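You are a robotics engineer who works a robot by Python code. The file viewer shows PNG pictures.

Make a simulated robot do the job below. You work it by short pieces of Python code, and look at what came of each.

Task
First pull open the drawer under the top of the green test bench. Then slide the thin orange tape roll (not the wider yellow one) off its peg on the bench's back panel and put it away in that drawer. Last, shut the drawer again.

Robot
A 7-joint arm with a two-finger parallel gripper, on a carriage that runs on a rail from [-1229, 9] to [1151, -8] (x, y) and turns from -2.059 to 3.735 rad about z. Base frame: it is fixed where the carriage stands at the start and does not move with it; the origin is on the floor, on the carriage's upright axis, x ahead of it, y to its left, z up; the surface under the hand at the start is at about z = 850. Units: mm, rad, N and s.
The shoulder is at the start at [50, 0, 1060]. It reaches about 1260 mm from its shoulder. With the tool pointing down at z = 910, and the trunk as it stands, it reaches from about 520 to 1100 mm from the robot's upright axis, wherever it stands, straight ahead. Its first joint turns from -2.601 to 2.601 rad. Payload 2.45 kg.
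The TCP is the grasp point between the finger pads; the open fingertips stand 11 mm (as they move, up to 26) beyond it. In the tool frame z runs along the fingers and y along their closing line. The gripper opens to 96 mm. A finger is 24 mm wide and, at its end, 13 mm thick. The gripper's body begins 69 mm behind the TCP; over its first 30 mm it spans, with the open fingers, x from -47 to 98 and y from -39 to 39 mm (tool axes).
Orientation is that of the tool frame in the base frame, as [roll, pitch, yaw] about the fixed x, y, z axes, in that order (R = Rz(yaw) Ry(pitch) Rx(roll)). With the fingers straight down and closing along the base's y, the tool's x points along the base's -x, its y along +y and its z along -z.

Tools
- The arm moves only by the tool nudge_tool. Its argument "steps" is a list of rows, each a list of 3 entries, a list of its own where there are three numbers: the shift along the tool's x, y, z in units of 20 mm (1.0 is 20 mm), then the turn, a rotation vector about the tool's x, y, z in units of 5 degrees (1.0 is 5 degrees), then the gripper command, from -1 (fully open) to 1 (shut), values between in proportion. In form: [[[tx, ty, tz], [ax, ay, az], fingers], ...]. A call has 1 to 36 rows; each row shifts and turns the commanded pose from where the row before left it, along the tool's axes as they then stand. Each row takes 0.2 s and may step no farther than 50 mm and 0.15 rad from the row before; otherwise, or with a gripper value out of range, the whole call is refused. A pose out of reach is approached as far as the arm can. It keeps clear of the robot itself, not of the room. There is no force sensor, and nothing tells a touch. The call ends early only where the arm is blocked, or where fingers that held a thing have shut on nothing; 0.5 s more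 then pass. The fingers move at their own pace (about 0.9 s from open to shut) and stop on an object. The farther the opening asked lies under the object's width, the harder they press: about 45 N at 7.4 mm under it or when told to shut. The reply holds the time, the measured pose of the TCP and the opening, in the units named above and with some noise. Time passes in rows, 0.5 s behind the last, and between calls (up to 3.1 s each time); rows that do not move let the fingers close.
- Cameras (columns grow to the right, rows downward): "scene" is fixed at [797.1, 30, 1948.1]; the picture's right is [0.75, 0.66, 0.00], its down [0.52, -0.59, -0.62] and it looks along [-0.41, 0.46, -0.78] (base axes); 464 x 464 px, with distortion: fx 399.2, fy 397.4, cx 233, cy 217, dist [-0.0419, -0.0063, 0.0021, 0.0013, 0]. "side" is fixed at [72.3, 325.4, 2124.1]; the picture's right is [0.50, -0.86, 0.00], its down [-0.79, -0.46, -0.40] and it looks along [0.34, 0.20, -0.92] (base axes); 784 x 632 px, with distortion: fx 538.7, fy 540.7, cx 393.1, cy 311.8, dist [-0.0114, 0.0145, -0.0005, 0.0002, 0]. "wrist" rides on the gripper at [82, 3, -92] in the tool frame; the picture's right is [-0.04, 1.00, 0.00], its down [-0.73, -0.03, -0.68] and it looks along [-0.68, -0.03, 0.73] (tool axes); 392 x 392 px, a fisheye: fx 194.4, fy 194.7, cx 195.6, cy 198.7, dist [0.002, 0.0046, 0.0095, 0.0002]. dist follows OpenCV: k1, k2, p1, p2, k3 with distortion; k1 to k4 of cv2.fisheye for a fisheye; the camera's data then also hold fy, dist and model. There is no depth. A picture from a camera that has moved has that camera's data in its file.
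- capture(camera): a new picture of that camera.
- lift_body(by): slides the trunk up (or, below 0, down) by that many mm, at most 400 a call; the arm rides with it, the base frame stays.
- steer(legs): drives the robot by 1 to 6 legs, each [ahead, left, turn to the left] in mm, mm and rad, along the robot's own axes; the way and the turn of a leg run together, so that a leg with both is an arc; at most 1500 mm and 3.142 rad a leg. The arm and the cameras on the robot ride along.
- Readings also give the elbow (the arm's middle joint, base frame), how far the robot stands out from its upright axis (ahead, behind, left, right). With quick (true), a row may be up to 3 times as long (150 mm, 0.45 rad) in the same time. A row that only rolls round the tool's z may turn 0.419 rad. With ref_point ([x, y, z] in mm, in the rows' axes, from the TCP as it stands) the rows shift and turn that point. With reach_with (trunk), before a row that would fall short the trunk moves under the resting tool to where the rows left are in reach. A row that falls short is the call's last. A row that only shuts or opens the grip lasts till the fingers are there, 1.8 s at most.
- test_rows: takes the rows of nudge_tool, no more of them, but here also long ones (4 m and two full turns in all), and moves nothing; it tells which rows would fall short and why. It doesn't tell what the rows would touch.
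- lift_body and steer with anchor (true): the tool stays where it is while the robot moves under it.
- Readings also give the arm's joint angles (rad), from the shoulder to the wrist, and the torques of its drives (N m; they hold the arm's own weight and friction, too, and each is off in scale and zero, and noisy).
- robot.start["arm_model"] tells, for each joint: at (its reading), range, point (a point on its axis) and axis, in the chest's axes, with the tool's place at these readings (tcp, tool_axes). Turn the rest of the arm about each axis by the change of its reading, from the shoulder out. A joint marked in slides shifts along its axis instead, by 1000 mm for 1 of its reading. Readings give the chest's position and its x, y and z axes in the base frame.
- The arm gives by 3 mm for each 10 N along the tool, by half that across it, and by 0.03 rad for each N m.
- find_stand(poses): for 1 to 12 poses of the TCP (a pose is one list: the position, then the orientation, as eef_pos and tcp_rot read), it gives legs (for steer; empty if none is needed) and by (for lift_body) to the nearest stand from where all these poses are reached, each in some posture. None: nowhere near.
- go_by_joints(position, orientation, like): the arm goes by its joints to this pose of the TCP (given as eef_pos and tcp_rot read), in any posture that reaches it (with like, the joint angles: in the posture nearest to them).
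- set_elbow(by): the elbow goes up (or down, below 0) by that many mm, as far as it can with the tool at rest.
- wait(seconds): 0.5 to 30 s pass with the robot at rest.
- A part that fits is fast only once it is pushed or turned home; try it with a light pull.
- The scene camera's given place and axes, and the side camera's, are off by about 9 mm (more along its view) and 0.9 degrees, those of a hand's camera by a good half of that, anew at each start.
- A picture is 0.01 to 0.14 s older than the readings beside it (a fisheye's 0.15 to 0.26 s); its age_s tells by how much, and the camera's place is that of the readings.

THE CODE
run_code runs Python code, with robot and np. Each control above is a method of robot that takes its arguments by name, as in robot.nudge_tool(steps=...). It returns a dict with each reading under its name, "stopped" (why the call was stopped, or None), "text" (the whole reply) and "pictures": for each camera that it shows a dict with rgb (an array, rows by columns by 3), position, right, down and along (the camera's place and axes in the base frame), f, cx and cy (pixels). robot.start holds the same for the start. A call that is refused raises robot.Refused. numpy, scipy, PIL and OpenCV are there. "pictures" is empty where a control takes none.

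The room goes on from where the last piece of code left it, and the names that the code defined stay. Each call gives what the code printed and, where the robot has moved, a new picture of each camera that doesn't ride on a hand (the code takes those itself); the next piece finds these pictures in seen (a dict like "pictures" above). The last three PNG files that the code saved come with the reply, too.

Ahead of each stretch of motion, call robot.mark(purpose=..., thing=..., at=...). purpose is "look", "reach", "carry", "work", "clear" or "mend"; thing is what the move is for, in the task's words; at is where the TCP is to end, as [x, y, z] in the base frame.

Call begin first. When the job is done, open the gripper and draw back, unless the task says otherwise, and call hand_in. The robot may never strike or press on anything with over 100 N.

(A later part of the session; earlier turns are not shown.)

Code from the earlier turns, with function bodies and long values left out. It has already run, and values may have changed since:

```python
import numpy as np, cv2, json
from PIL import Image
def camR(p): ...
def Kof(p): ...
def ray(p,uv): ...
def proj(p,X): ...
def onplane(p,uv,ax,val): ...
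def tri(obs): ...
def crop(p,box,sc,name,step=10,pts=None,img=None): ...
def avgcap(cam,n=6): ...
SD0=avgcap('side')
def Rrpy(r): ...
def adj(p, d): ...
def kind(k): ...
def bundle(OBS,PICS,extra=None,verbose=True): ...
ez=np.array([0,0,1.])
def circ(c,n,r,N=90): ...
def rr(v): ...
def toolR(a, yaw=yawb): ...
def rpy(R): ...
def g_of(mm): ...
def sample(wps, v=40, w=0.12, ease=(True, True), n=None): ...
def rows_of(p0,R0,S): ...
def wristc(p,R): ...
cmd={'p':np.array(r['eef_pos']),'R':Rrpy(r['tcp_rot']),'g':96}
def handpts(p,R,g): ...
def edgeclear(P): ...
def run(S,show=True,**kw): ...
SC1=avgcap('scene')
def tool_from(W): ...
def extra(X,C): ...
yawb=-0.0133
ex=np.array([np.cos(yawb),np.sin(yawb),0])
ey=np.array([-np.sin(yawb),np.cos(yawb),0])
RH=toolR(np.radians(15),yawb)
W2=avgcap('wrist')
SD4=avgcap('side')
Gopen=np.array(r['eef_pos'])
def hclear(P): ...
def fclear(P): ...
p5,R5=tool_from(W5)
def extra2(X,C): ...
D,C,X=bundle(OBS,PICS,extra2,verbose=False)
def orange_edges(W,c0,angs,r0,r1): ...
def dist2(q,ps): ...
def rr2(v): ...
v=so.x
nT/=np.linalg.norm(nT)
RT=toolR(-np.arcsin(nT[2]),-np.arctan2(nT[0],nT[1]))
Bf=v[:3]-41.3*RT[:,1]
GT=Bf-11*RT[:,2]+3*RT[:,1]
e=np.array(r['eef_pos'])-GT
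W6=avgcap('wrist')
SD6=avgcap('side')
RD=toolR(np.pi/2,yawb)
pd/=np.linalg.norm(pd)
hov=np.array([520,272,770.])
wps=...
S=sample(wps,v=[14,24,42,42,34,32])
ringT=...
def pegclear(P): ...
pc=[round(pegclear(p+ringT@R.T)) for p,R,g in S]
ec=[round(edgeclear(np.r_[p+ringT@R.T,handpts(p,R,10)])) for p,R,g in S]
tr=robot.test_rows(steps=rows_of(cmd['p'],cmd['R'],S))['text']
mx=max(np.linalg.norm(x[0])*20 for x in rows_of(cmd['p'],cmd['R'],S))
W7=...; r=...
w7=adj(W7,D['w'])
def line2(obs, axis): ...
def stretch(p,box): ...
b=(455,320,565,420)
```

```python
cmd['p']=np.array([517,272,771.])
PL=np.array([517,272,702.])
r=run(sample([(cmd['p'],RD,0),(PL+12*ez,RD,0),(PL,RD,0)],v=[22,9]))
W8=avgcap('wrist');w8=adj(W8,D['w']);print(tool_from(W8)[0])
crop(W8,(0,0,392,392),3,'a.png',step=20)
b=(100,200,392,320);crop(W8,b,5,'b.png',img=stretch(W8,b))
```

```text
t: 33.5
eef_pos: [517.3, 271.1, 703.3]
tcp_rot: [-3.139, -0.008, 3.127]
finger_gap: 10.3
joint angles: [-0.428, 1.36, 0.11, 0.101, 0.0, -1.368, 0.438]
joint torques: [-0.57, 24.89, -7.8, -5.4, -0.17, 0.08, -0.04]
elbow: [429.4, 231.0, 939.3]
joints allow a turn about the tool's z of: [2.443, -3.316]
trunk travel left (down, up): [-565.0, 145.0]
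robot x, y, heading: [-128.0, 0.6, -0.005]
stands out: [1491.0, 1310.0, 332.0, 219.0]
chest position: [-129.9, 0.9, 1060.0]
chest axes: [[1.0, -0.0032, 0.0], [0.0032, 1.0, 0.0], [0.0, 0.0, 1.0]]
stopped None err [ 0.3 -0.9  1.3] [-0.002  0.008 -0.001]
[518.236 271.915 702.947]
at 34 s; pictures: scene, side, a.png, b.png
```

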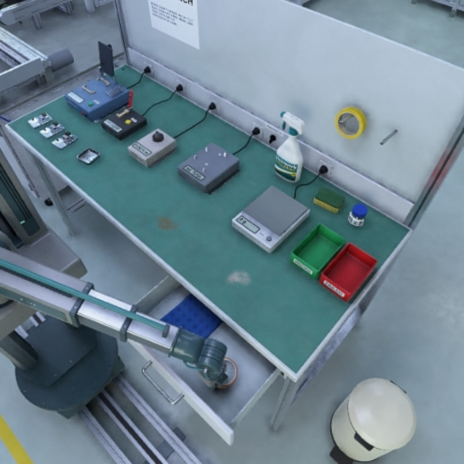

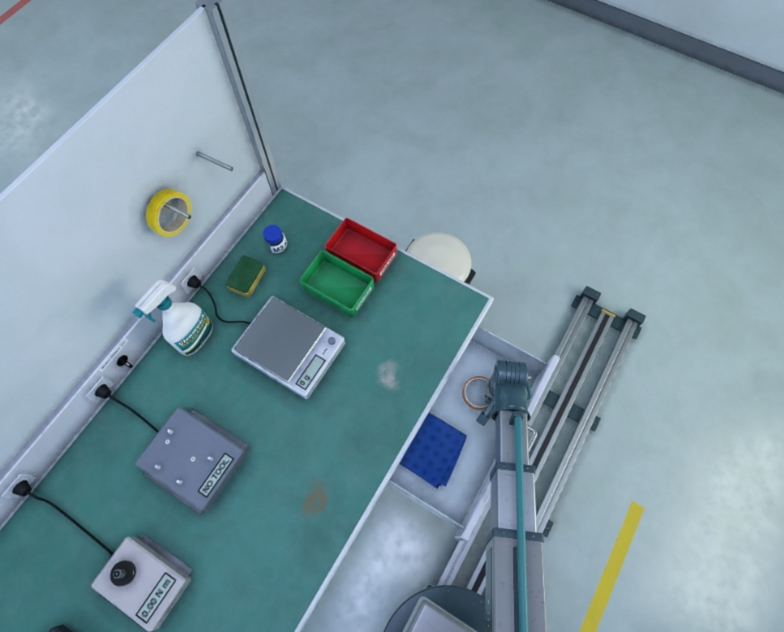

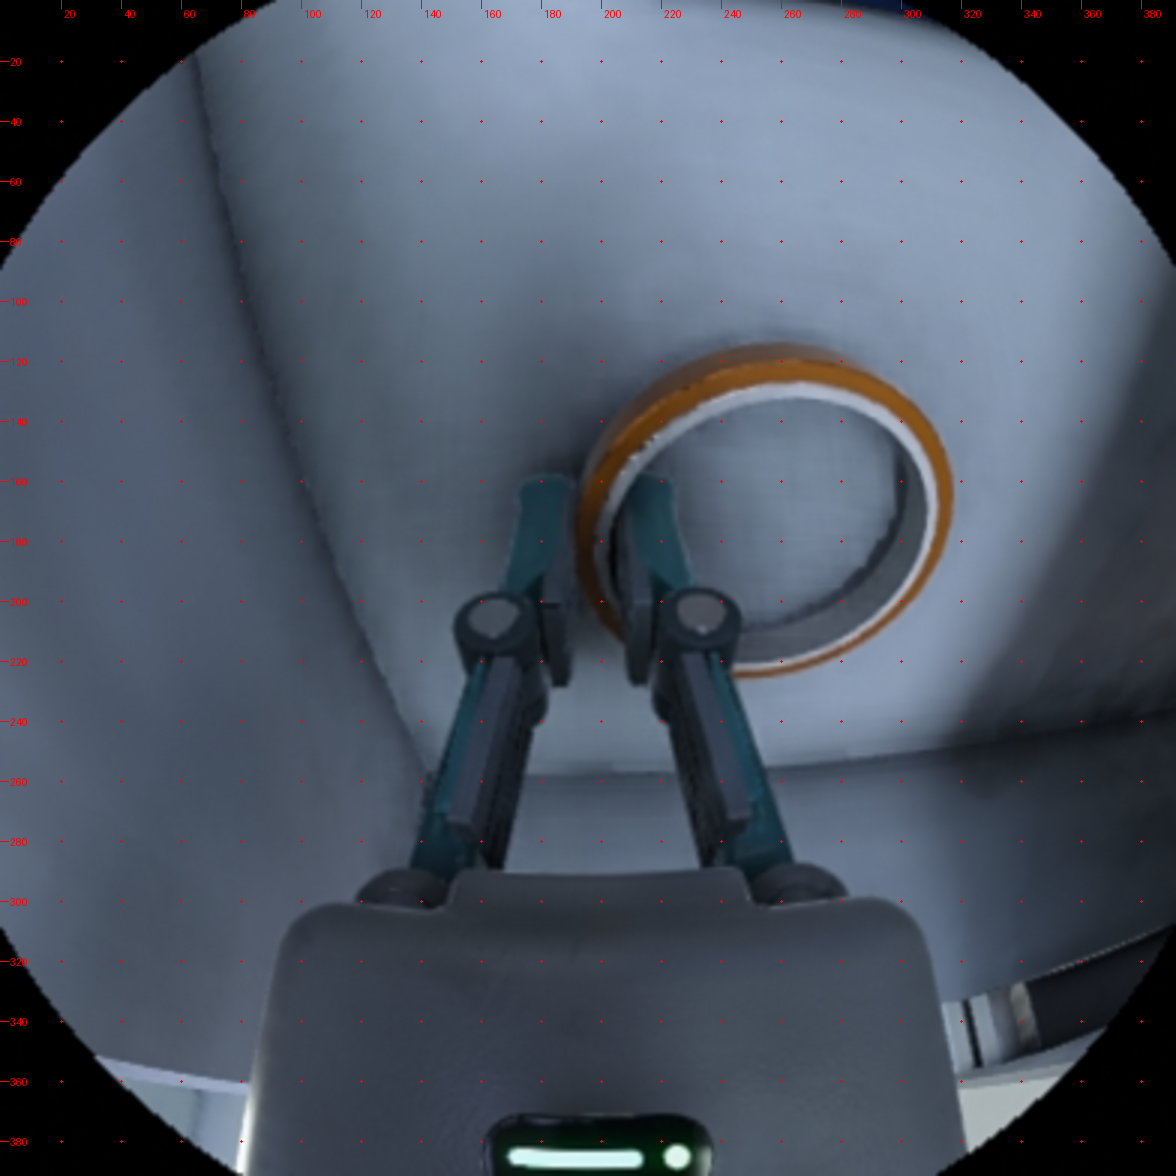

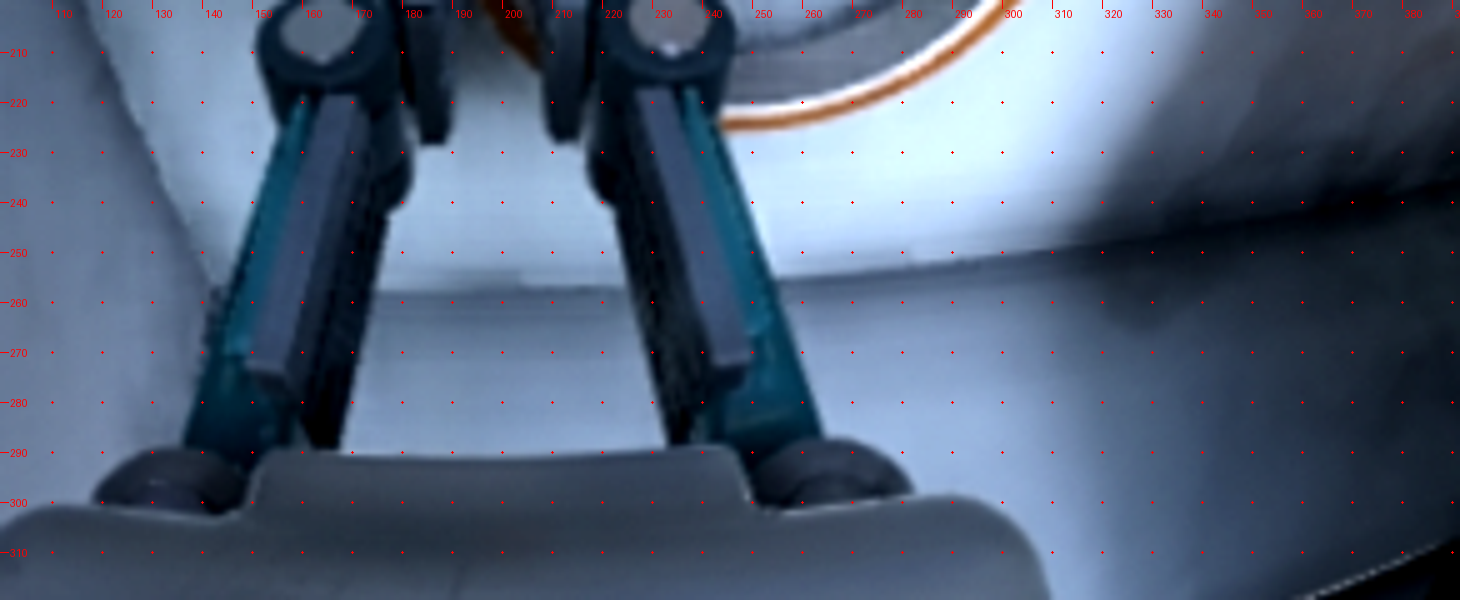

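```python
print('floor/right',line2([(w7,(200,216.7)),(w7,(300,212.5)),(w8,(200,257.5)),(w8,(300,250.7))],ey))
print('floor/front',line2([(w7,(115,68)),(w7,(128,135)),(w7,(104.5,10)),(w8,(65,20)),(w8,(78,80)),(w8,(100,160)),(w8,(125,220))],ex))
Gp=Gopen.copy();preP=Gp-50*RH[:,2]
wps=[(PL,RD,30),(PL+30*ez,RD,30),(np.array([510,268,850.]),RD,30),(np.array([470,180,885.]),toolR(1.1,yawb),33),(np.array([432,92,825.]),toolR(.55,yawb),36),(preP,RH,36)]
S=sample(wps,v=[22,36,36,36,30],w=.135)
print(len(S),robot.test_rows(steps=rows_of(cmd['p'],cmd['R'],S))['text'])
for q in S: P=handpts(*q);print(q[0],round(hclear(P)),round(fclear(P)),round(edgeclear(P)),round(np.linalg.norm(wristc(q[0],q[1])-[-80,0,1060])))
```

```text
floor/right (array([646.154, 270.322, 675.585]), array([-0.6,  0.6, -0. ,  0. ,  0. ]))
floor/front (array([518.977, 195.053, 672.096]), array([ 0.7,  0.5, -1.3, -0.2,  0.3, -0.6,  0.6, -0. ]))
17 every row is in reach
[517.    272.    708.451] 83 29 80 670
[517.    272.    723.451] 84 29 80 667
[516.667 271.836 752.98 ] 92 32 80 662
[515.031 270.981 794.127] 102 32 82 656
[512.349 269.456 832.638] 117 44 86 651
[508.628 266.314 854.397] 128 45 95 643
[499.303 247.501 868.483] 126 39 118 616
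[486.064 217.265 879.239] 117 36 146 586
[473.068 187.01  884.692] 110 39 175 561
[462.778 162.113 882.308] 102 43 198 543
[452.872 134.815 871.077] 90 49 224 532
[443.57  110.29  853.973] 77 53 248 527
[435.309  94.589 834.126] 64 55 264 529
[428.39   91.068 812.967] 48 52 269 536
[422.438  89.807 785.021] 32 51 272 548
[418.855  89.366 762.399] 25 53 276 561
[417.258  89.308 750.541] 25 54 278 568
at 34 s; pictures: scene, side
```

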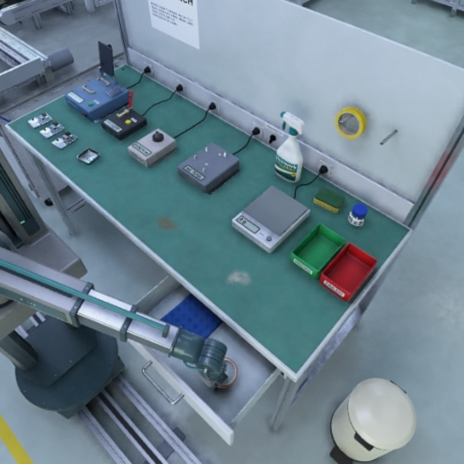

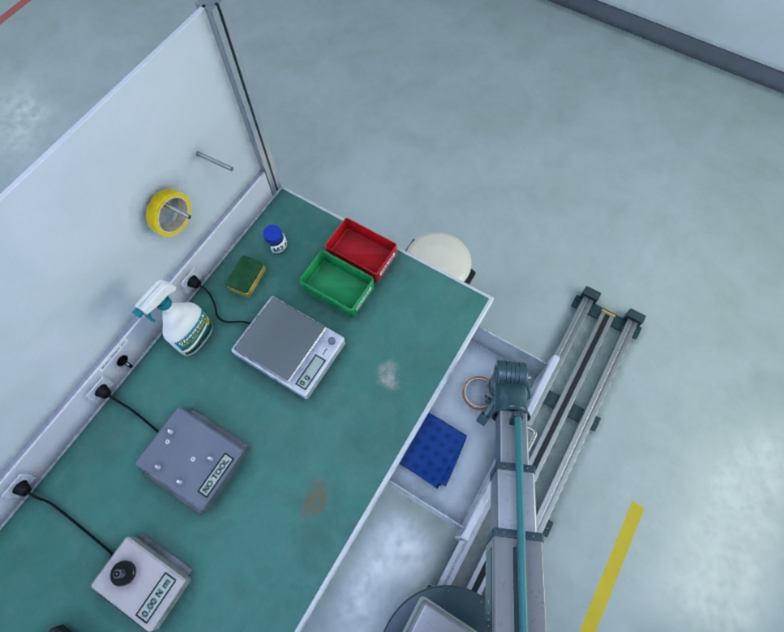

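```python
PL2=PL-3.5*ez
r=run([(PL2,RD,0)],show=False);print(r['eef_pos'],r['joint torques'])
up=np.array([512,270,858.])
robot.mark(purpose='clear',thing='thin orange tape roll',at=[float(x) for x in up])
r=run([(PL2,RD,30)]+sample([(PL2,RD,30),(PL2+30*ez,RD,30),(up,RD,30)],v=[22,36]))
W9=avgcap('wrist');SC9=avgcap('scene');SD9=avgcap('side')
crop(W9,(0,0,392,392),2,'a.png',step=20)
crop(SC9,(100,260,300,464),5,'b.png',step=10)
```

```text
stopped None err [ 1.4 -2.   1.9] [-0.004  0.006 -0.001]
[518.4, 270.0, 700.4] [-0.09, 23.01, -8.06, -5.9, -0.12, -0.03, -0.08]
t: 36.6
eef_pos: [512.9, 270.6, 858.8]
tcp_rot: [-3.14, -0.006, 3.127]
finger_gap: 30.0
joint angles: [-0.429, 1.595, 0.101, 0.093, 0.0, -1.6, 0.44]
joint torques: [-0.25, 25.34, 2.12, 2.13, -0.16, -0.1, -0.04]
elbow: [424.6, 231.2, 1074.3]
joints allow a turn about the tool's z of: [2.443, -3.316]
trunk travel left (down, up): [-565.0, 145.0]
robot x, y, heading: [-128.0, 0.6, -0.005]
stands out: [1491.0, 1310.0, 332.0, 219.0]
chest position: [-129.9, 0.8, 1059.9]
chest axes: [[1.0, -0.0032, 0.0], [0.0032, 1.0, 0.0], [0.0, 0.0, 1.0]]
stopped None err [0.9 0.6 0.8] [-0.002  0.006 -0.001]
at 37 s; pictures: scene, side, a.png, b.png
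```

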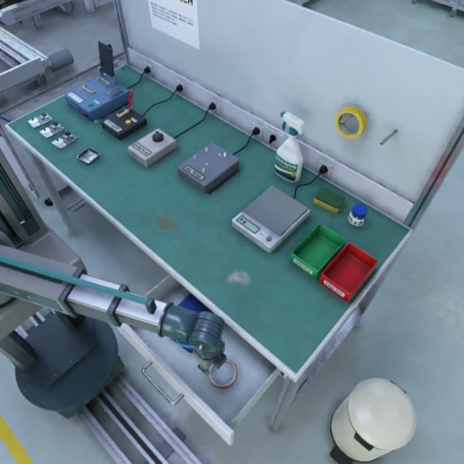

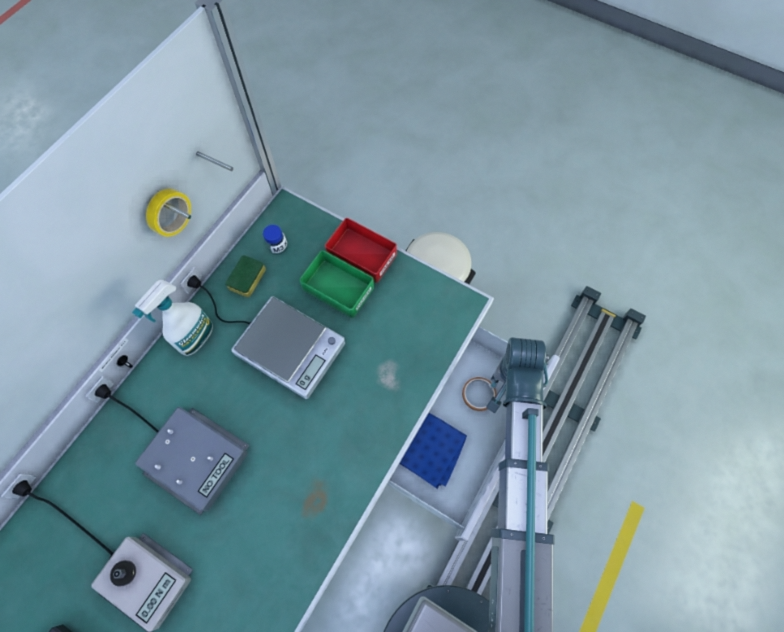

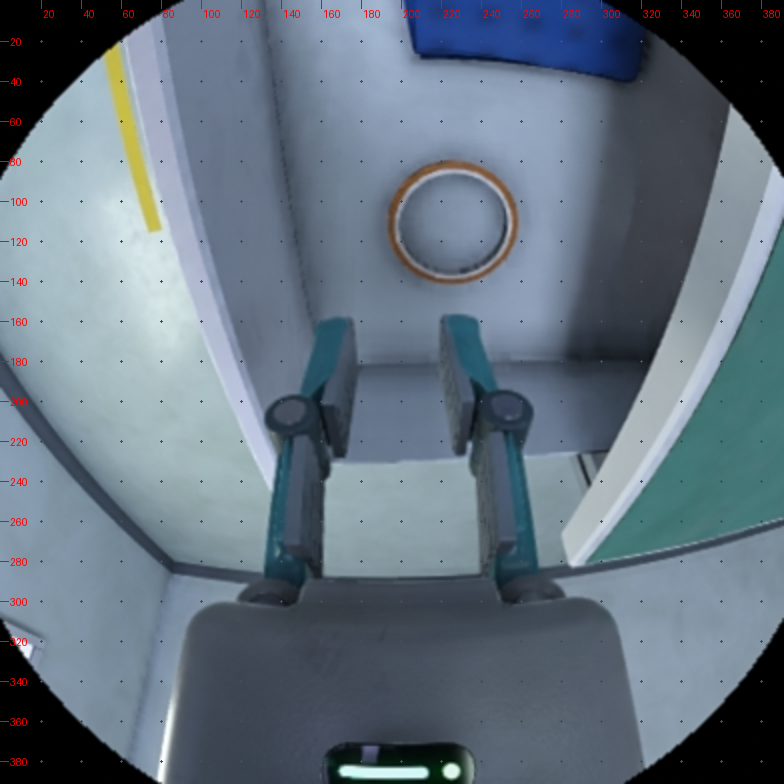

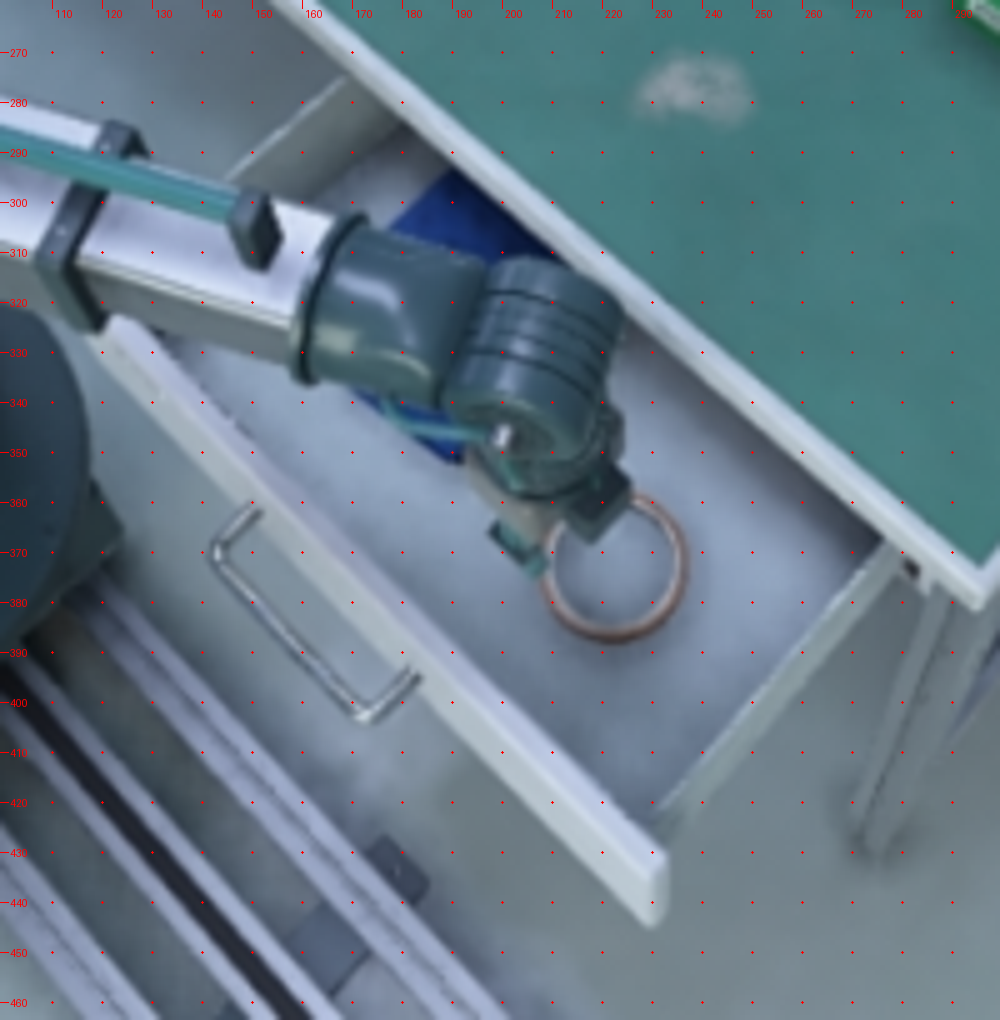

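```python
Gp=np.array([417.3,137.8,737.3]);preP=Gp-52*RH[:,2]
wps=[(cmd['p'],RD,30),(np.array([470,180,885.]),toolR(1.1,yawb),34),(np.array([432,88,820.]),toolR(.52,yawb),42),(preP+[0,0,3],RH,42),(Gp-30*RH[:,2],RH,42),(Gp,RH,30)]
S=sample(wps,v=[36,36,26,11,16],w=.125)
tr=robot.test_rows(steps=rows_of(cmd['p'],cmd['R'],S))['text'];print(len(S),tr)
hc=[round(hclear(handpts(*q))) for q in S];fc=[round(fclear(handpts(*q))) for q in S];print(hc,fc)
if tr.startswith('every') and min(hc)>=9:
    robot.mark(purpose='reach',thing='drawer handle',at=[float(x) for x in Gp])
    r=run(S)
    e=np.array(r['eef_pos'])-Gp
    if not r['stopped'] and np.linalg.norm(e)<6:
        if np.linalg.norm(e)>1.8: cmd['p']=Gp+.8*e
        r=run([(Gp,RH,24),(Gp,RH,0)] if np.linalg.norm(e)>1.8 else [(Gp,RH,0)])
    W10=avgcap('wrist')
    Image.fromarray(np.hstack([W2['rgb'],W10['rgb']])).resize((1568,784),Image.BICUBIC).save('a.png')
```

```text
17 every row is in reach
[131, 126, 119, 113, 106, 96, 84, 72, 61, 45, 30, 28, 24, 16, 13, 18, 22] [45, 39, 38, 39, 41, 45, 53, 55, 57, 53, 53, 55, 49, 36, 23, 13, 7]
t: 40.4
eef_pos: [418.0, 135.0, 737.1]
tcp_rot: [1.832, -0.007, 3.129]
finger_gap: 30.0
joint angles: [0.147, 1.08, 0.058, 0.051, 1.276, -1.567, -0.501]
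joint torques: [-1.05, 19.93, -18.88, -14.38, 1.15, -0.58, 0.05]
elbow: [330.8, -57.4, 839.5]
joints allow a turn about the tool's z of: [3.491, -2.443]
trunk travel left (down, up): [-565.0, 145.0]
robot x, y, heading: [-128.0, 0.6, -0.005]
stands out: [1491.0, 1310.0, 332.0, 218.0]
chest position: [-129.9, 0.9, 1060.0]
chest axes: [[1.0, -0.0032, 0.0], [0.0032, 1.0, 0.0], [0.0, 0.0, 1.0]]
stopped None err [ 0.7 -2.8 -0.2] [0.001 0.007 0.001]
t: 41.2
eef_pos: [418.8, 138.4, 737.3]
tcp_rot: [1.829, -0.003, 3.129]
finger_gap: 11.3
joint angles: [0.141, 1.082, 0.058, 0.049, 1.279, -1.564, -0.503]
joint torques: [-0.58, 17.94, -17.72, -12.9, 0.42, -0.51, 0.11]
elbow: [324.9, -59.2, 840.4]
joints allow a turn about the tool's z of: [3.491, -2.443]
trunk travel left (down, up): [-565.0, 145.0]
robot x, y, heading: [-128.0, 0.6, -0.005]
stands out: [1491.0, 1310.0, 332.0, 219.0]
chest position: [-130.0, 0.8, 1060.0]
chest axes: [[1.0, -0.0032, 0.0001], [0.0032, 1.0, 0.0], [-0.0001, 0.0, 1.0]]
stopped None err [1.5 0.6 0. ] [0.004 0.003 0.001]
at 41 s; pictures: scene, side, a.png
```

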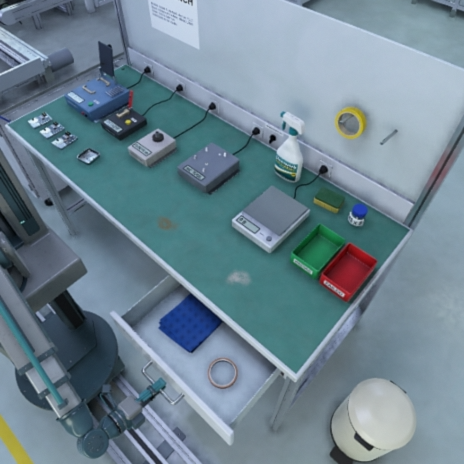

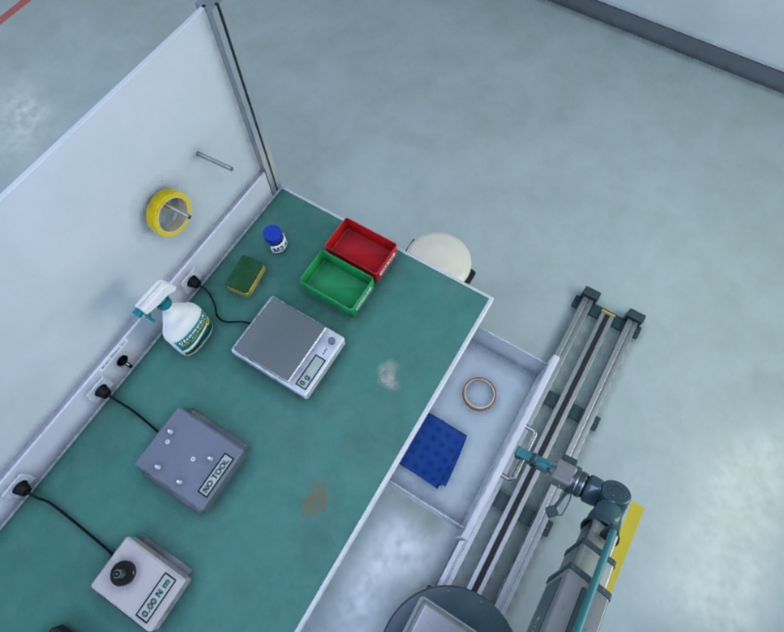

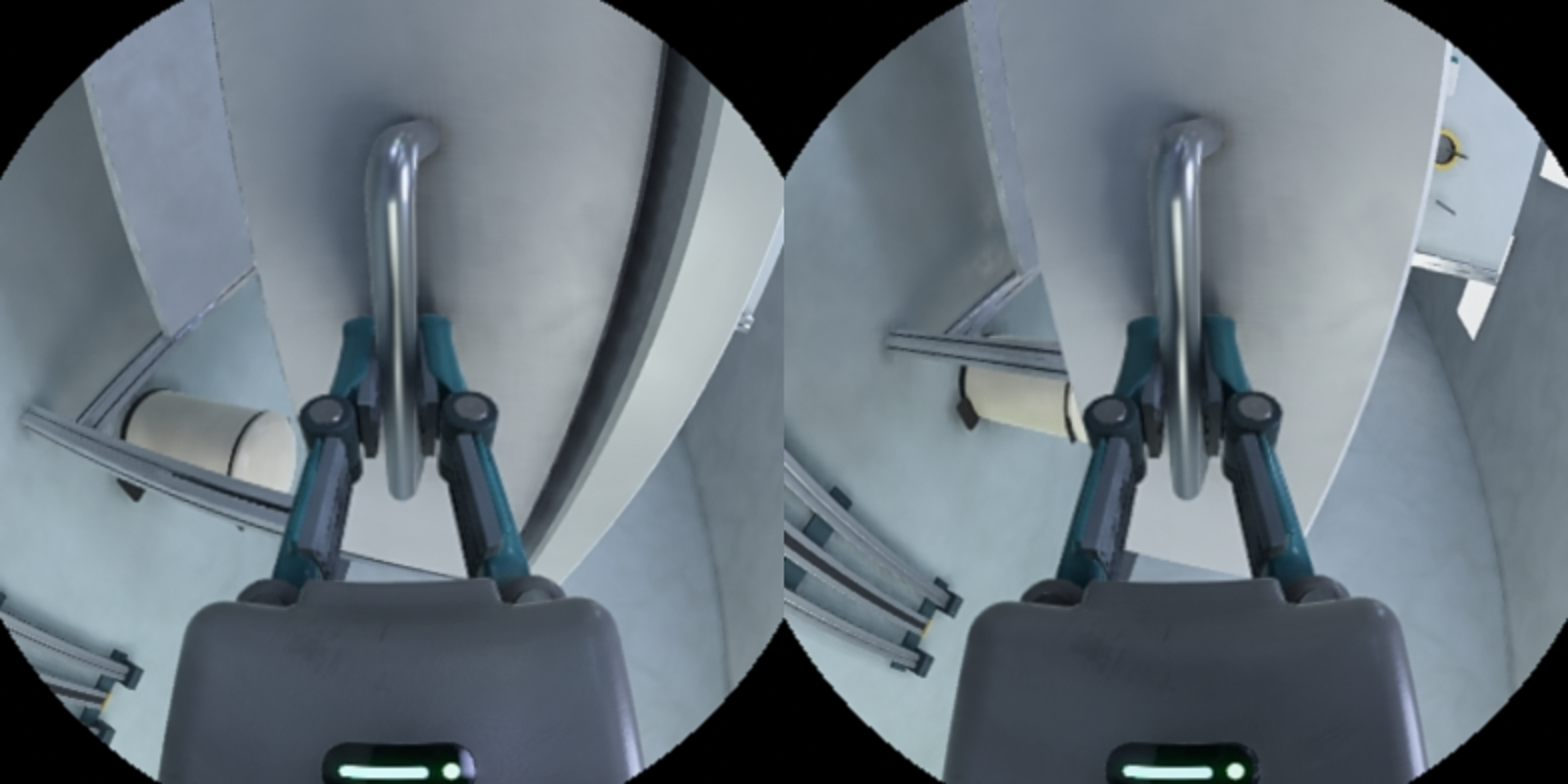

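```python
p0=cmd['p'];dl=np.array([1.3,241.5,0]);pe=p0+dl
robot.mark(purpose='work',thing='drawer',at=[float(x) for x in pe])
r=run(sample([(p0,RH,0),(p0+.06*dl,RH,0),(p0+.92*dl,RH,0),(pe,RH,0)],v=[11,21,7]))
W11=avgcap('wrist');SD11=avgcap('side')
print(W11['position'],W2['position'])
Image.fromarray(np.hstack([W2['rgb'],W11['rgb']])).resize((1568,784),Image.BICUBIC).save('a.png')
b=(410,370,470,440)
Image.fromarray(np.hstack([np.array(crop(SD0,b,11,None)),np.array(crop(SD11,b,11,None))])).save('b.png')
```

```text
t: 44.7
eef_pos: [419.8, 376.7, 738.1]
tcp_rot: [1.834, 0.001, 3.124]
finger_gap: 11.3
joint angles: [-0.332, 1.101, 0.068, 0.059, 1.477, -1.152, -0.403]
joint torques: [-5.55, 22.06, -19.74, -15.04, 1.46, -1.42, 0.31]
elbow: [331.6, 139.7, 839.4]
joints allow a turn about the tool's z of: [3.316, -2.618]
trunk travel left (down, up): [-565.0, 145.0]
robot x, y, heading: [-128.0, 0.6, -0.005]
stands out: [1491.0, 1310.0, 409.0, 219.0]
chest position: [-129.7, 0.5, 1060.0]
chest axes: [[1.0, -0.0035, -0.0002], [0.0035, 1.0, 0.0003], [0.0002, -0.0003, 1.0]]
stopped None err [ 1.2 -2.6  0.8] [-0.001 -0.001 -0.004]
[335.6 291.8 764.6] [335.7 290.5 762.7]
at 45 s; pictures: scene, side, a.png, b.png
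```

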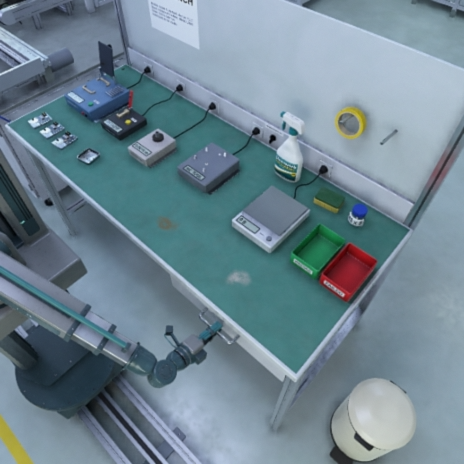

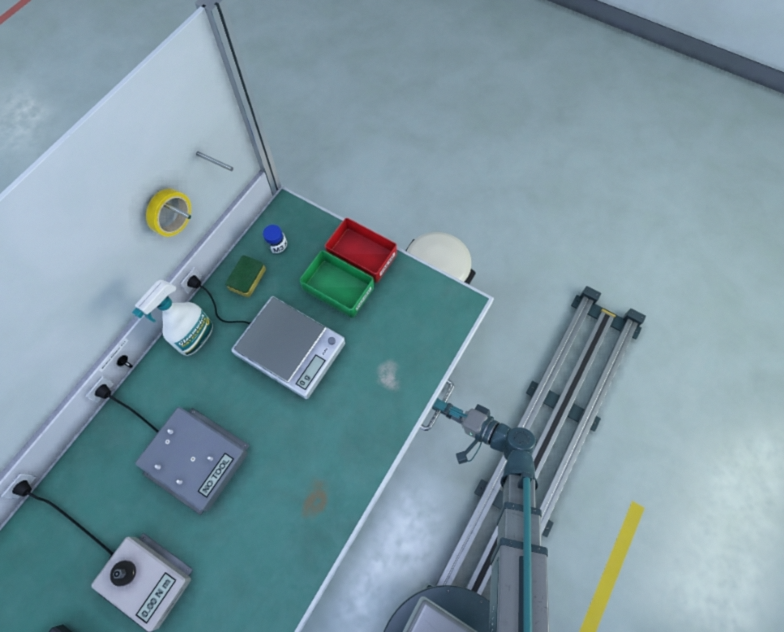

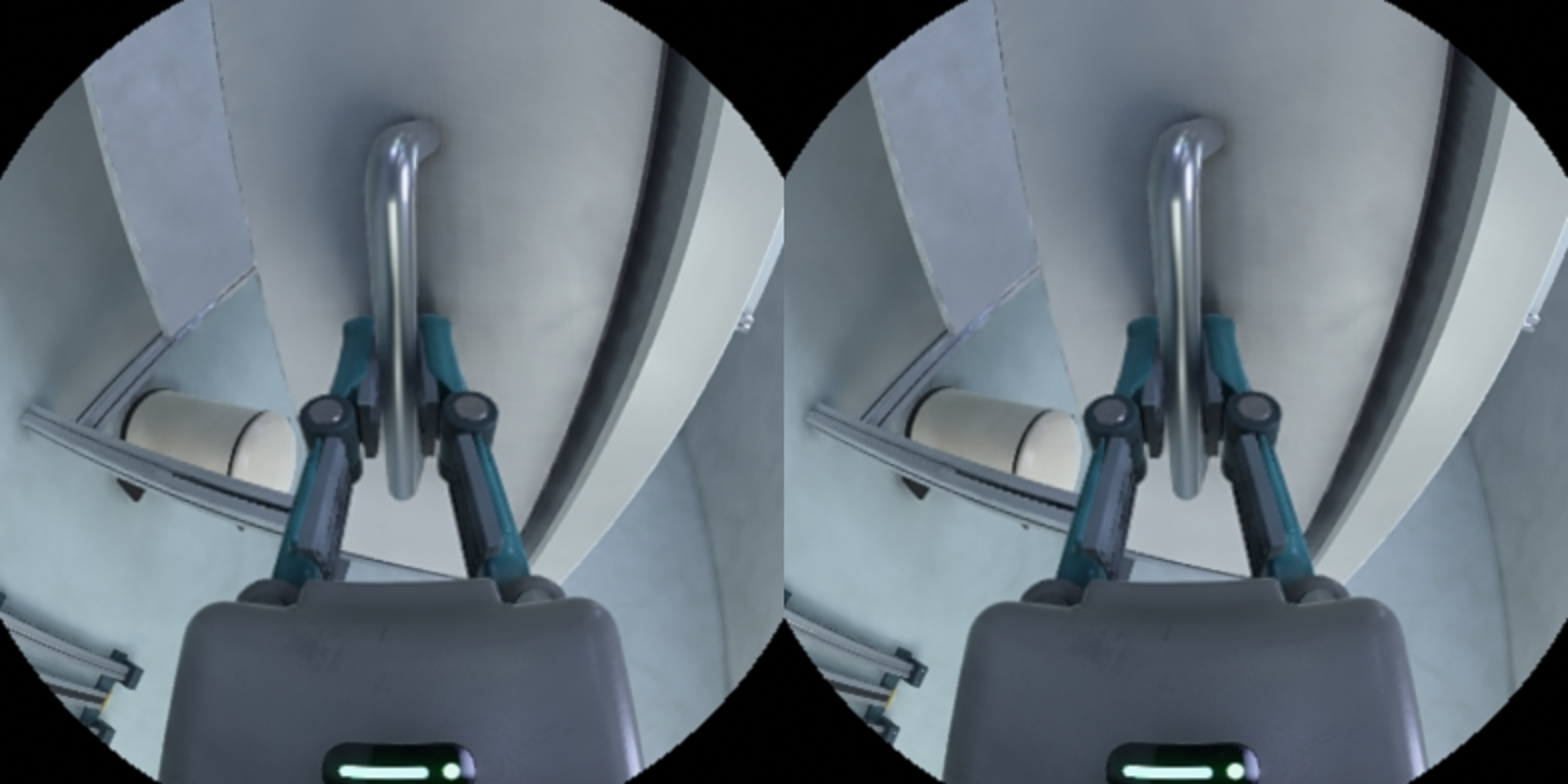

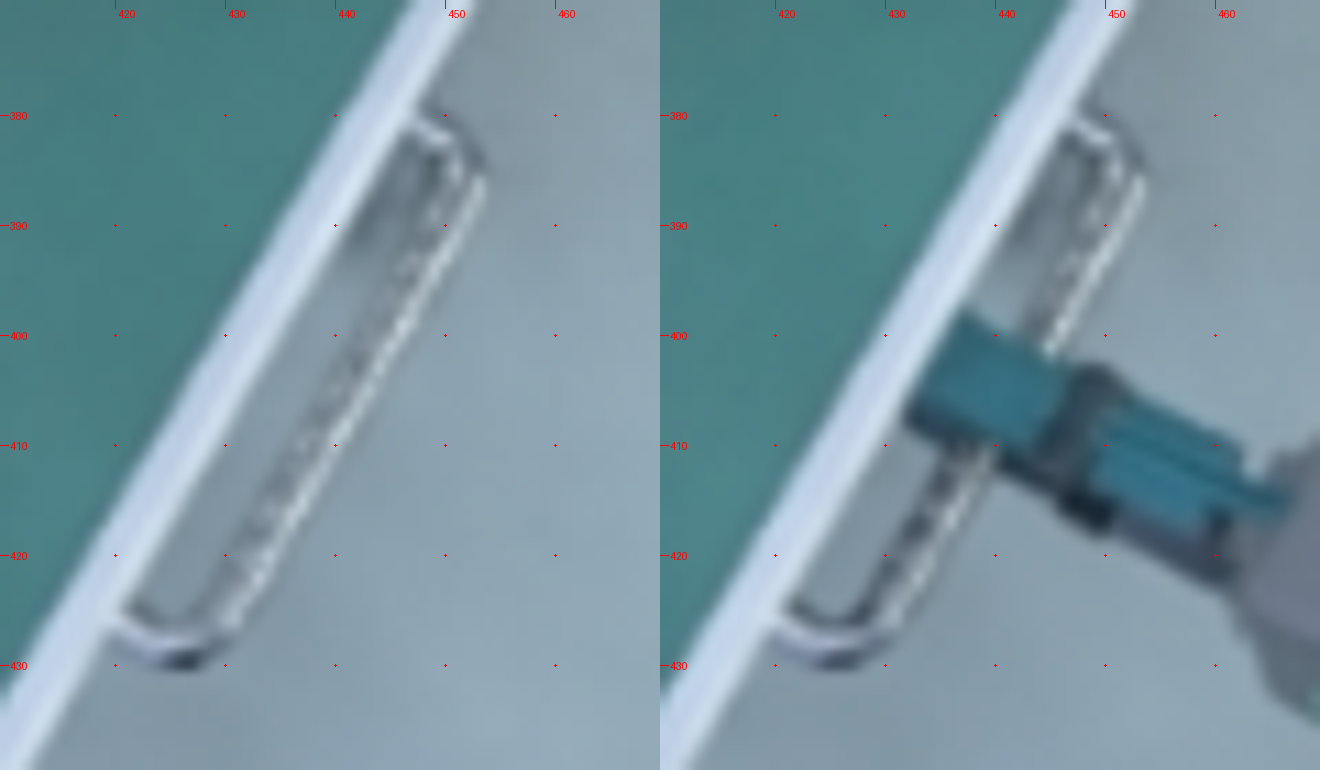

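```python
p0=cmd['p'];pb=p0-140*RH[:,2]
robot.mark(purpose='clear',thing='drawer handle',at=[float(x) for x in pb])
r=run([(p0,RH,32)]+sample([(p0,RH,32),(p0-30*RH[:,2],RH,42),(pb,RH,96)],v=[22,34]))
SC12=avgcap('scene');SD12=avgcap('side')
b=(410,370,470,440)
Image.fromarray(np.hstack([np.array(crop(SD0,b,11,None)),np.array(crop(SD12,b,11,None))])).save('b.png')
Image.fromarray(np.hstack([SC1['rgb'],SC12['rgb']])).resize((1856,928),Image.BICUBIC).save('a.png')
```

```text
t: 47.4
eef_pos: [417.9, 245.5, 776.1]
tcp_rot: [1.83, -0.003, 3.126]
finger_gap: 96.1
joint angles: [-0.077, 1.138, 0.047, 0.038, 1.37, -1.384, -0.4]
joint torques: [-0.34, 19.0, -17.13, -12.71, 1.03, -0.67, -0.06]
elbow: [325.2, 32.1, 872.6]
joints allow a turn about the tool's z of: [3.316, -2.618]
trunk travel left (down, up): [-565.0, 145.0]
robot x, y, heading: [-128.0, 0.6, -0.005]
stands out: [1491.0, 1310.0, 332.0, 218.0]
chest position: [-129.9, 0.8, 1059.9]
chest axes: [[1.0, -0.0032, 0.0], [0.0032, 1.0, 0.0], [0.0, 0.0, 1.0]]
stopped None err [1.099 1.418 2.565] [ 0.003  0.003 -0.002]
at 47 s; pictures: scene, side, b.png, a.png
```

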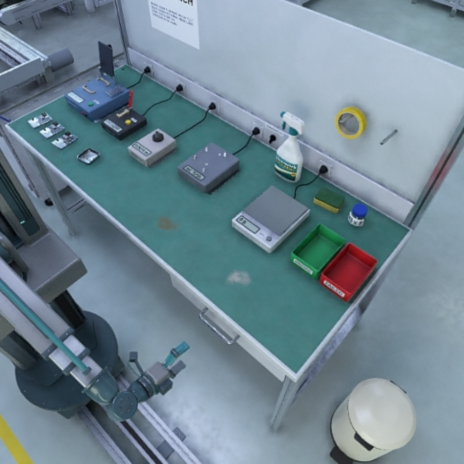

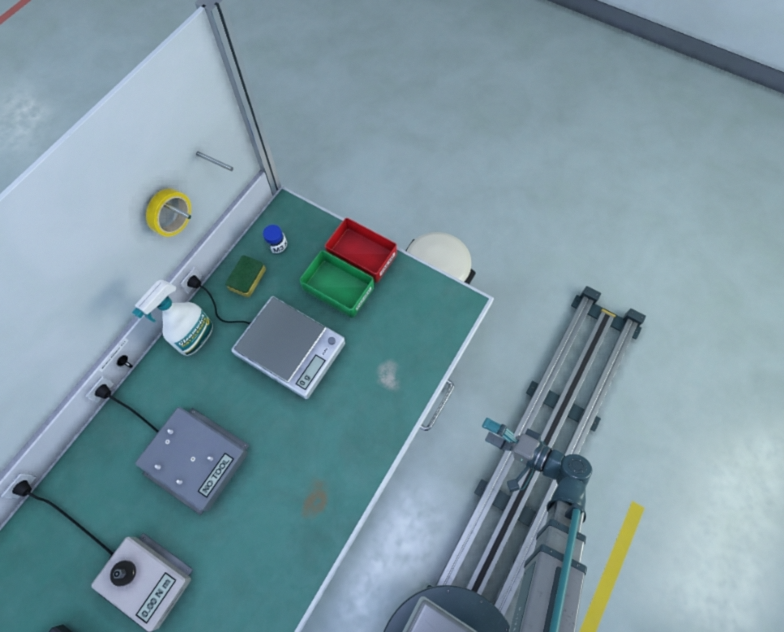

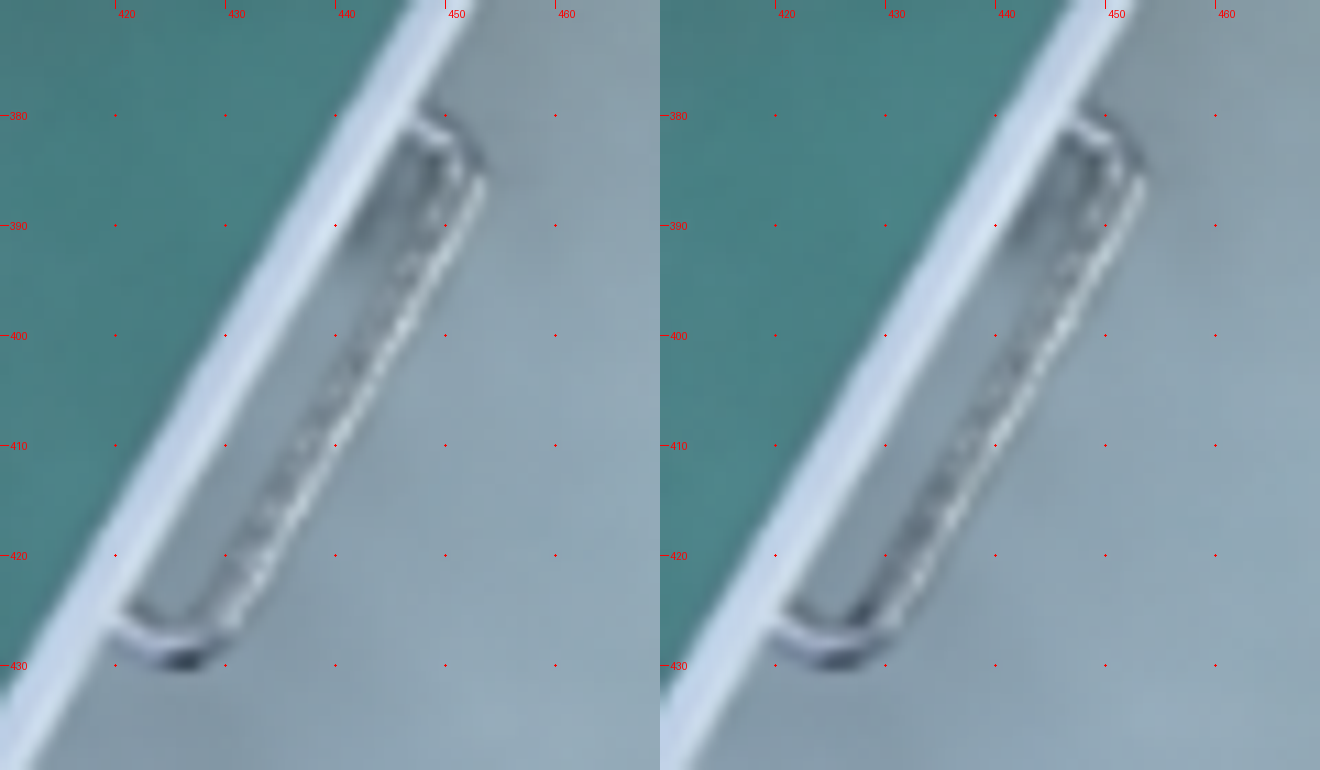

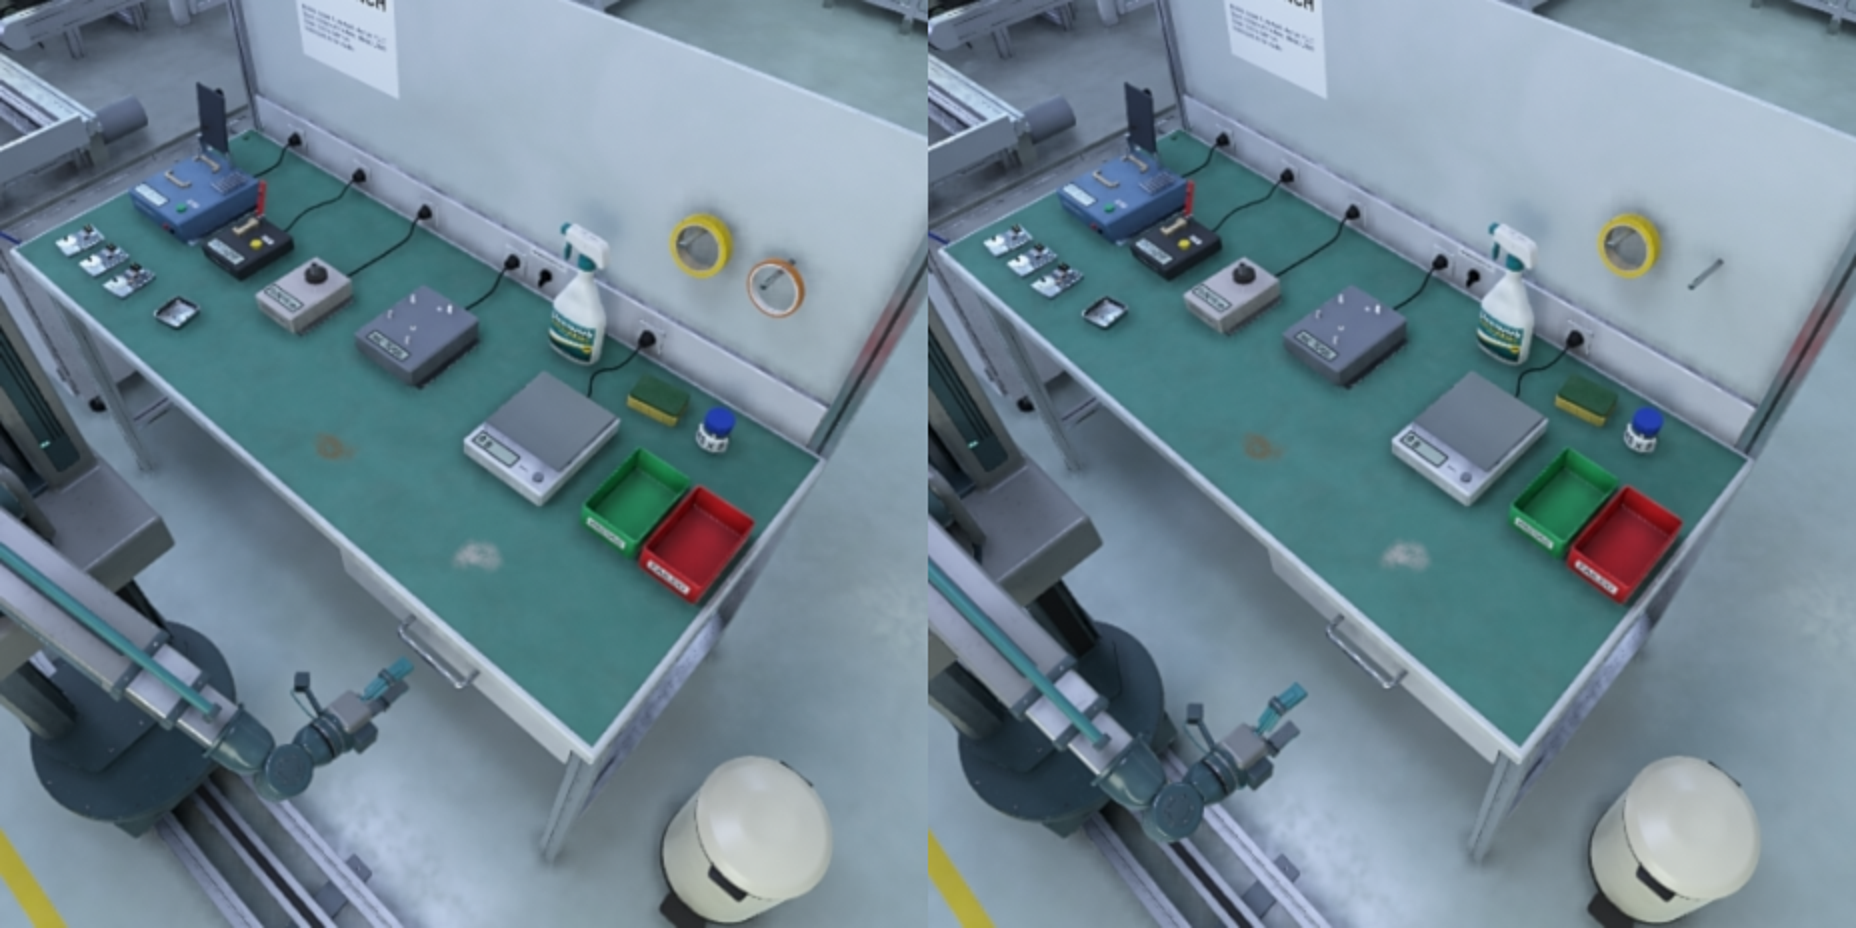

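Request:
hand_in()

```text
Handed in.
```

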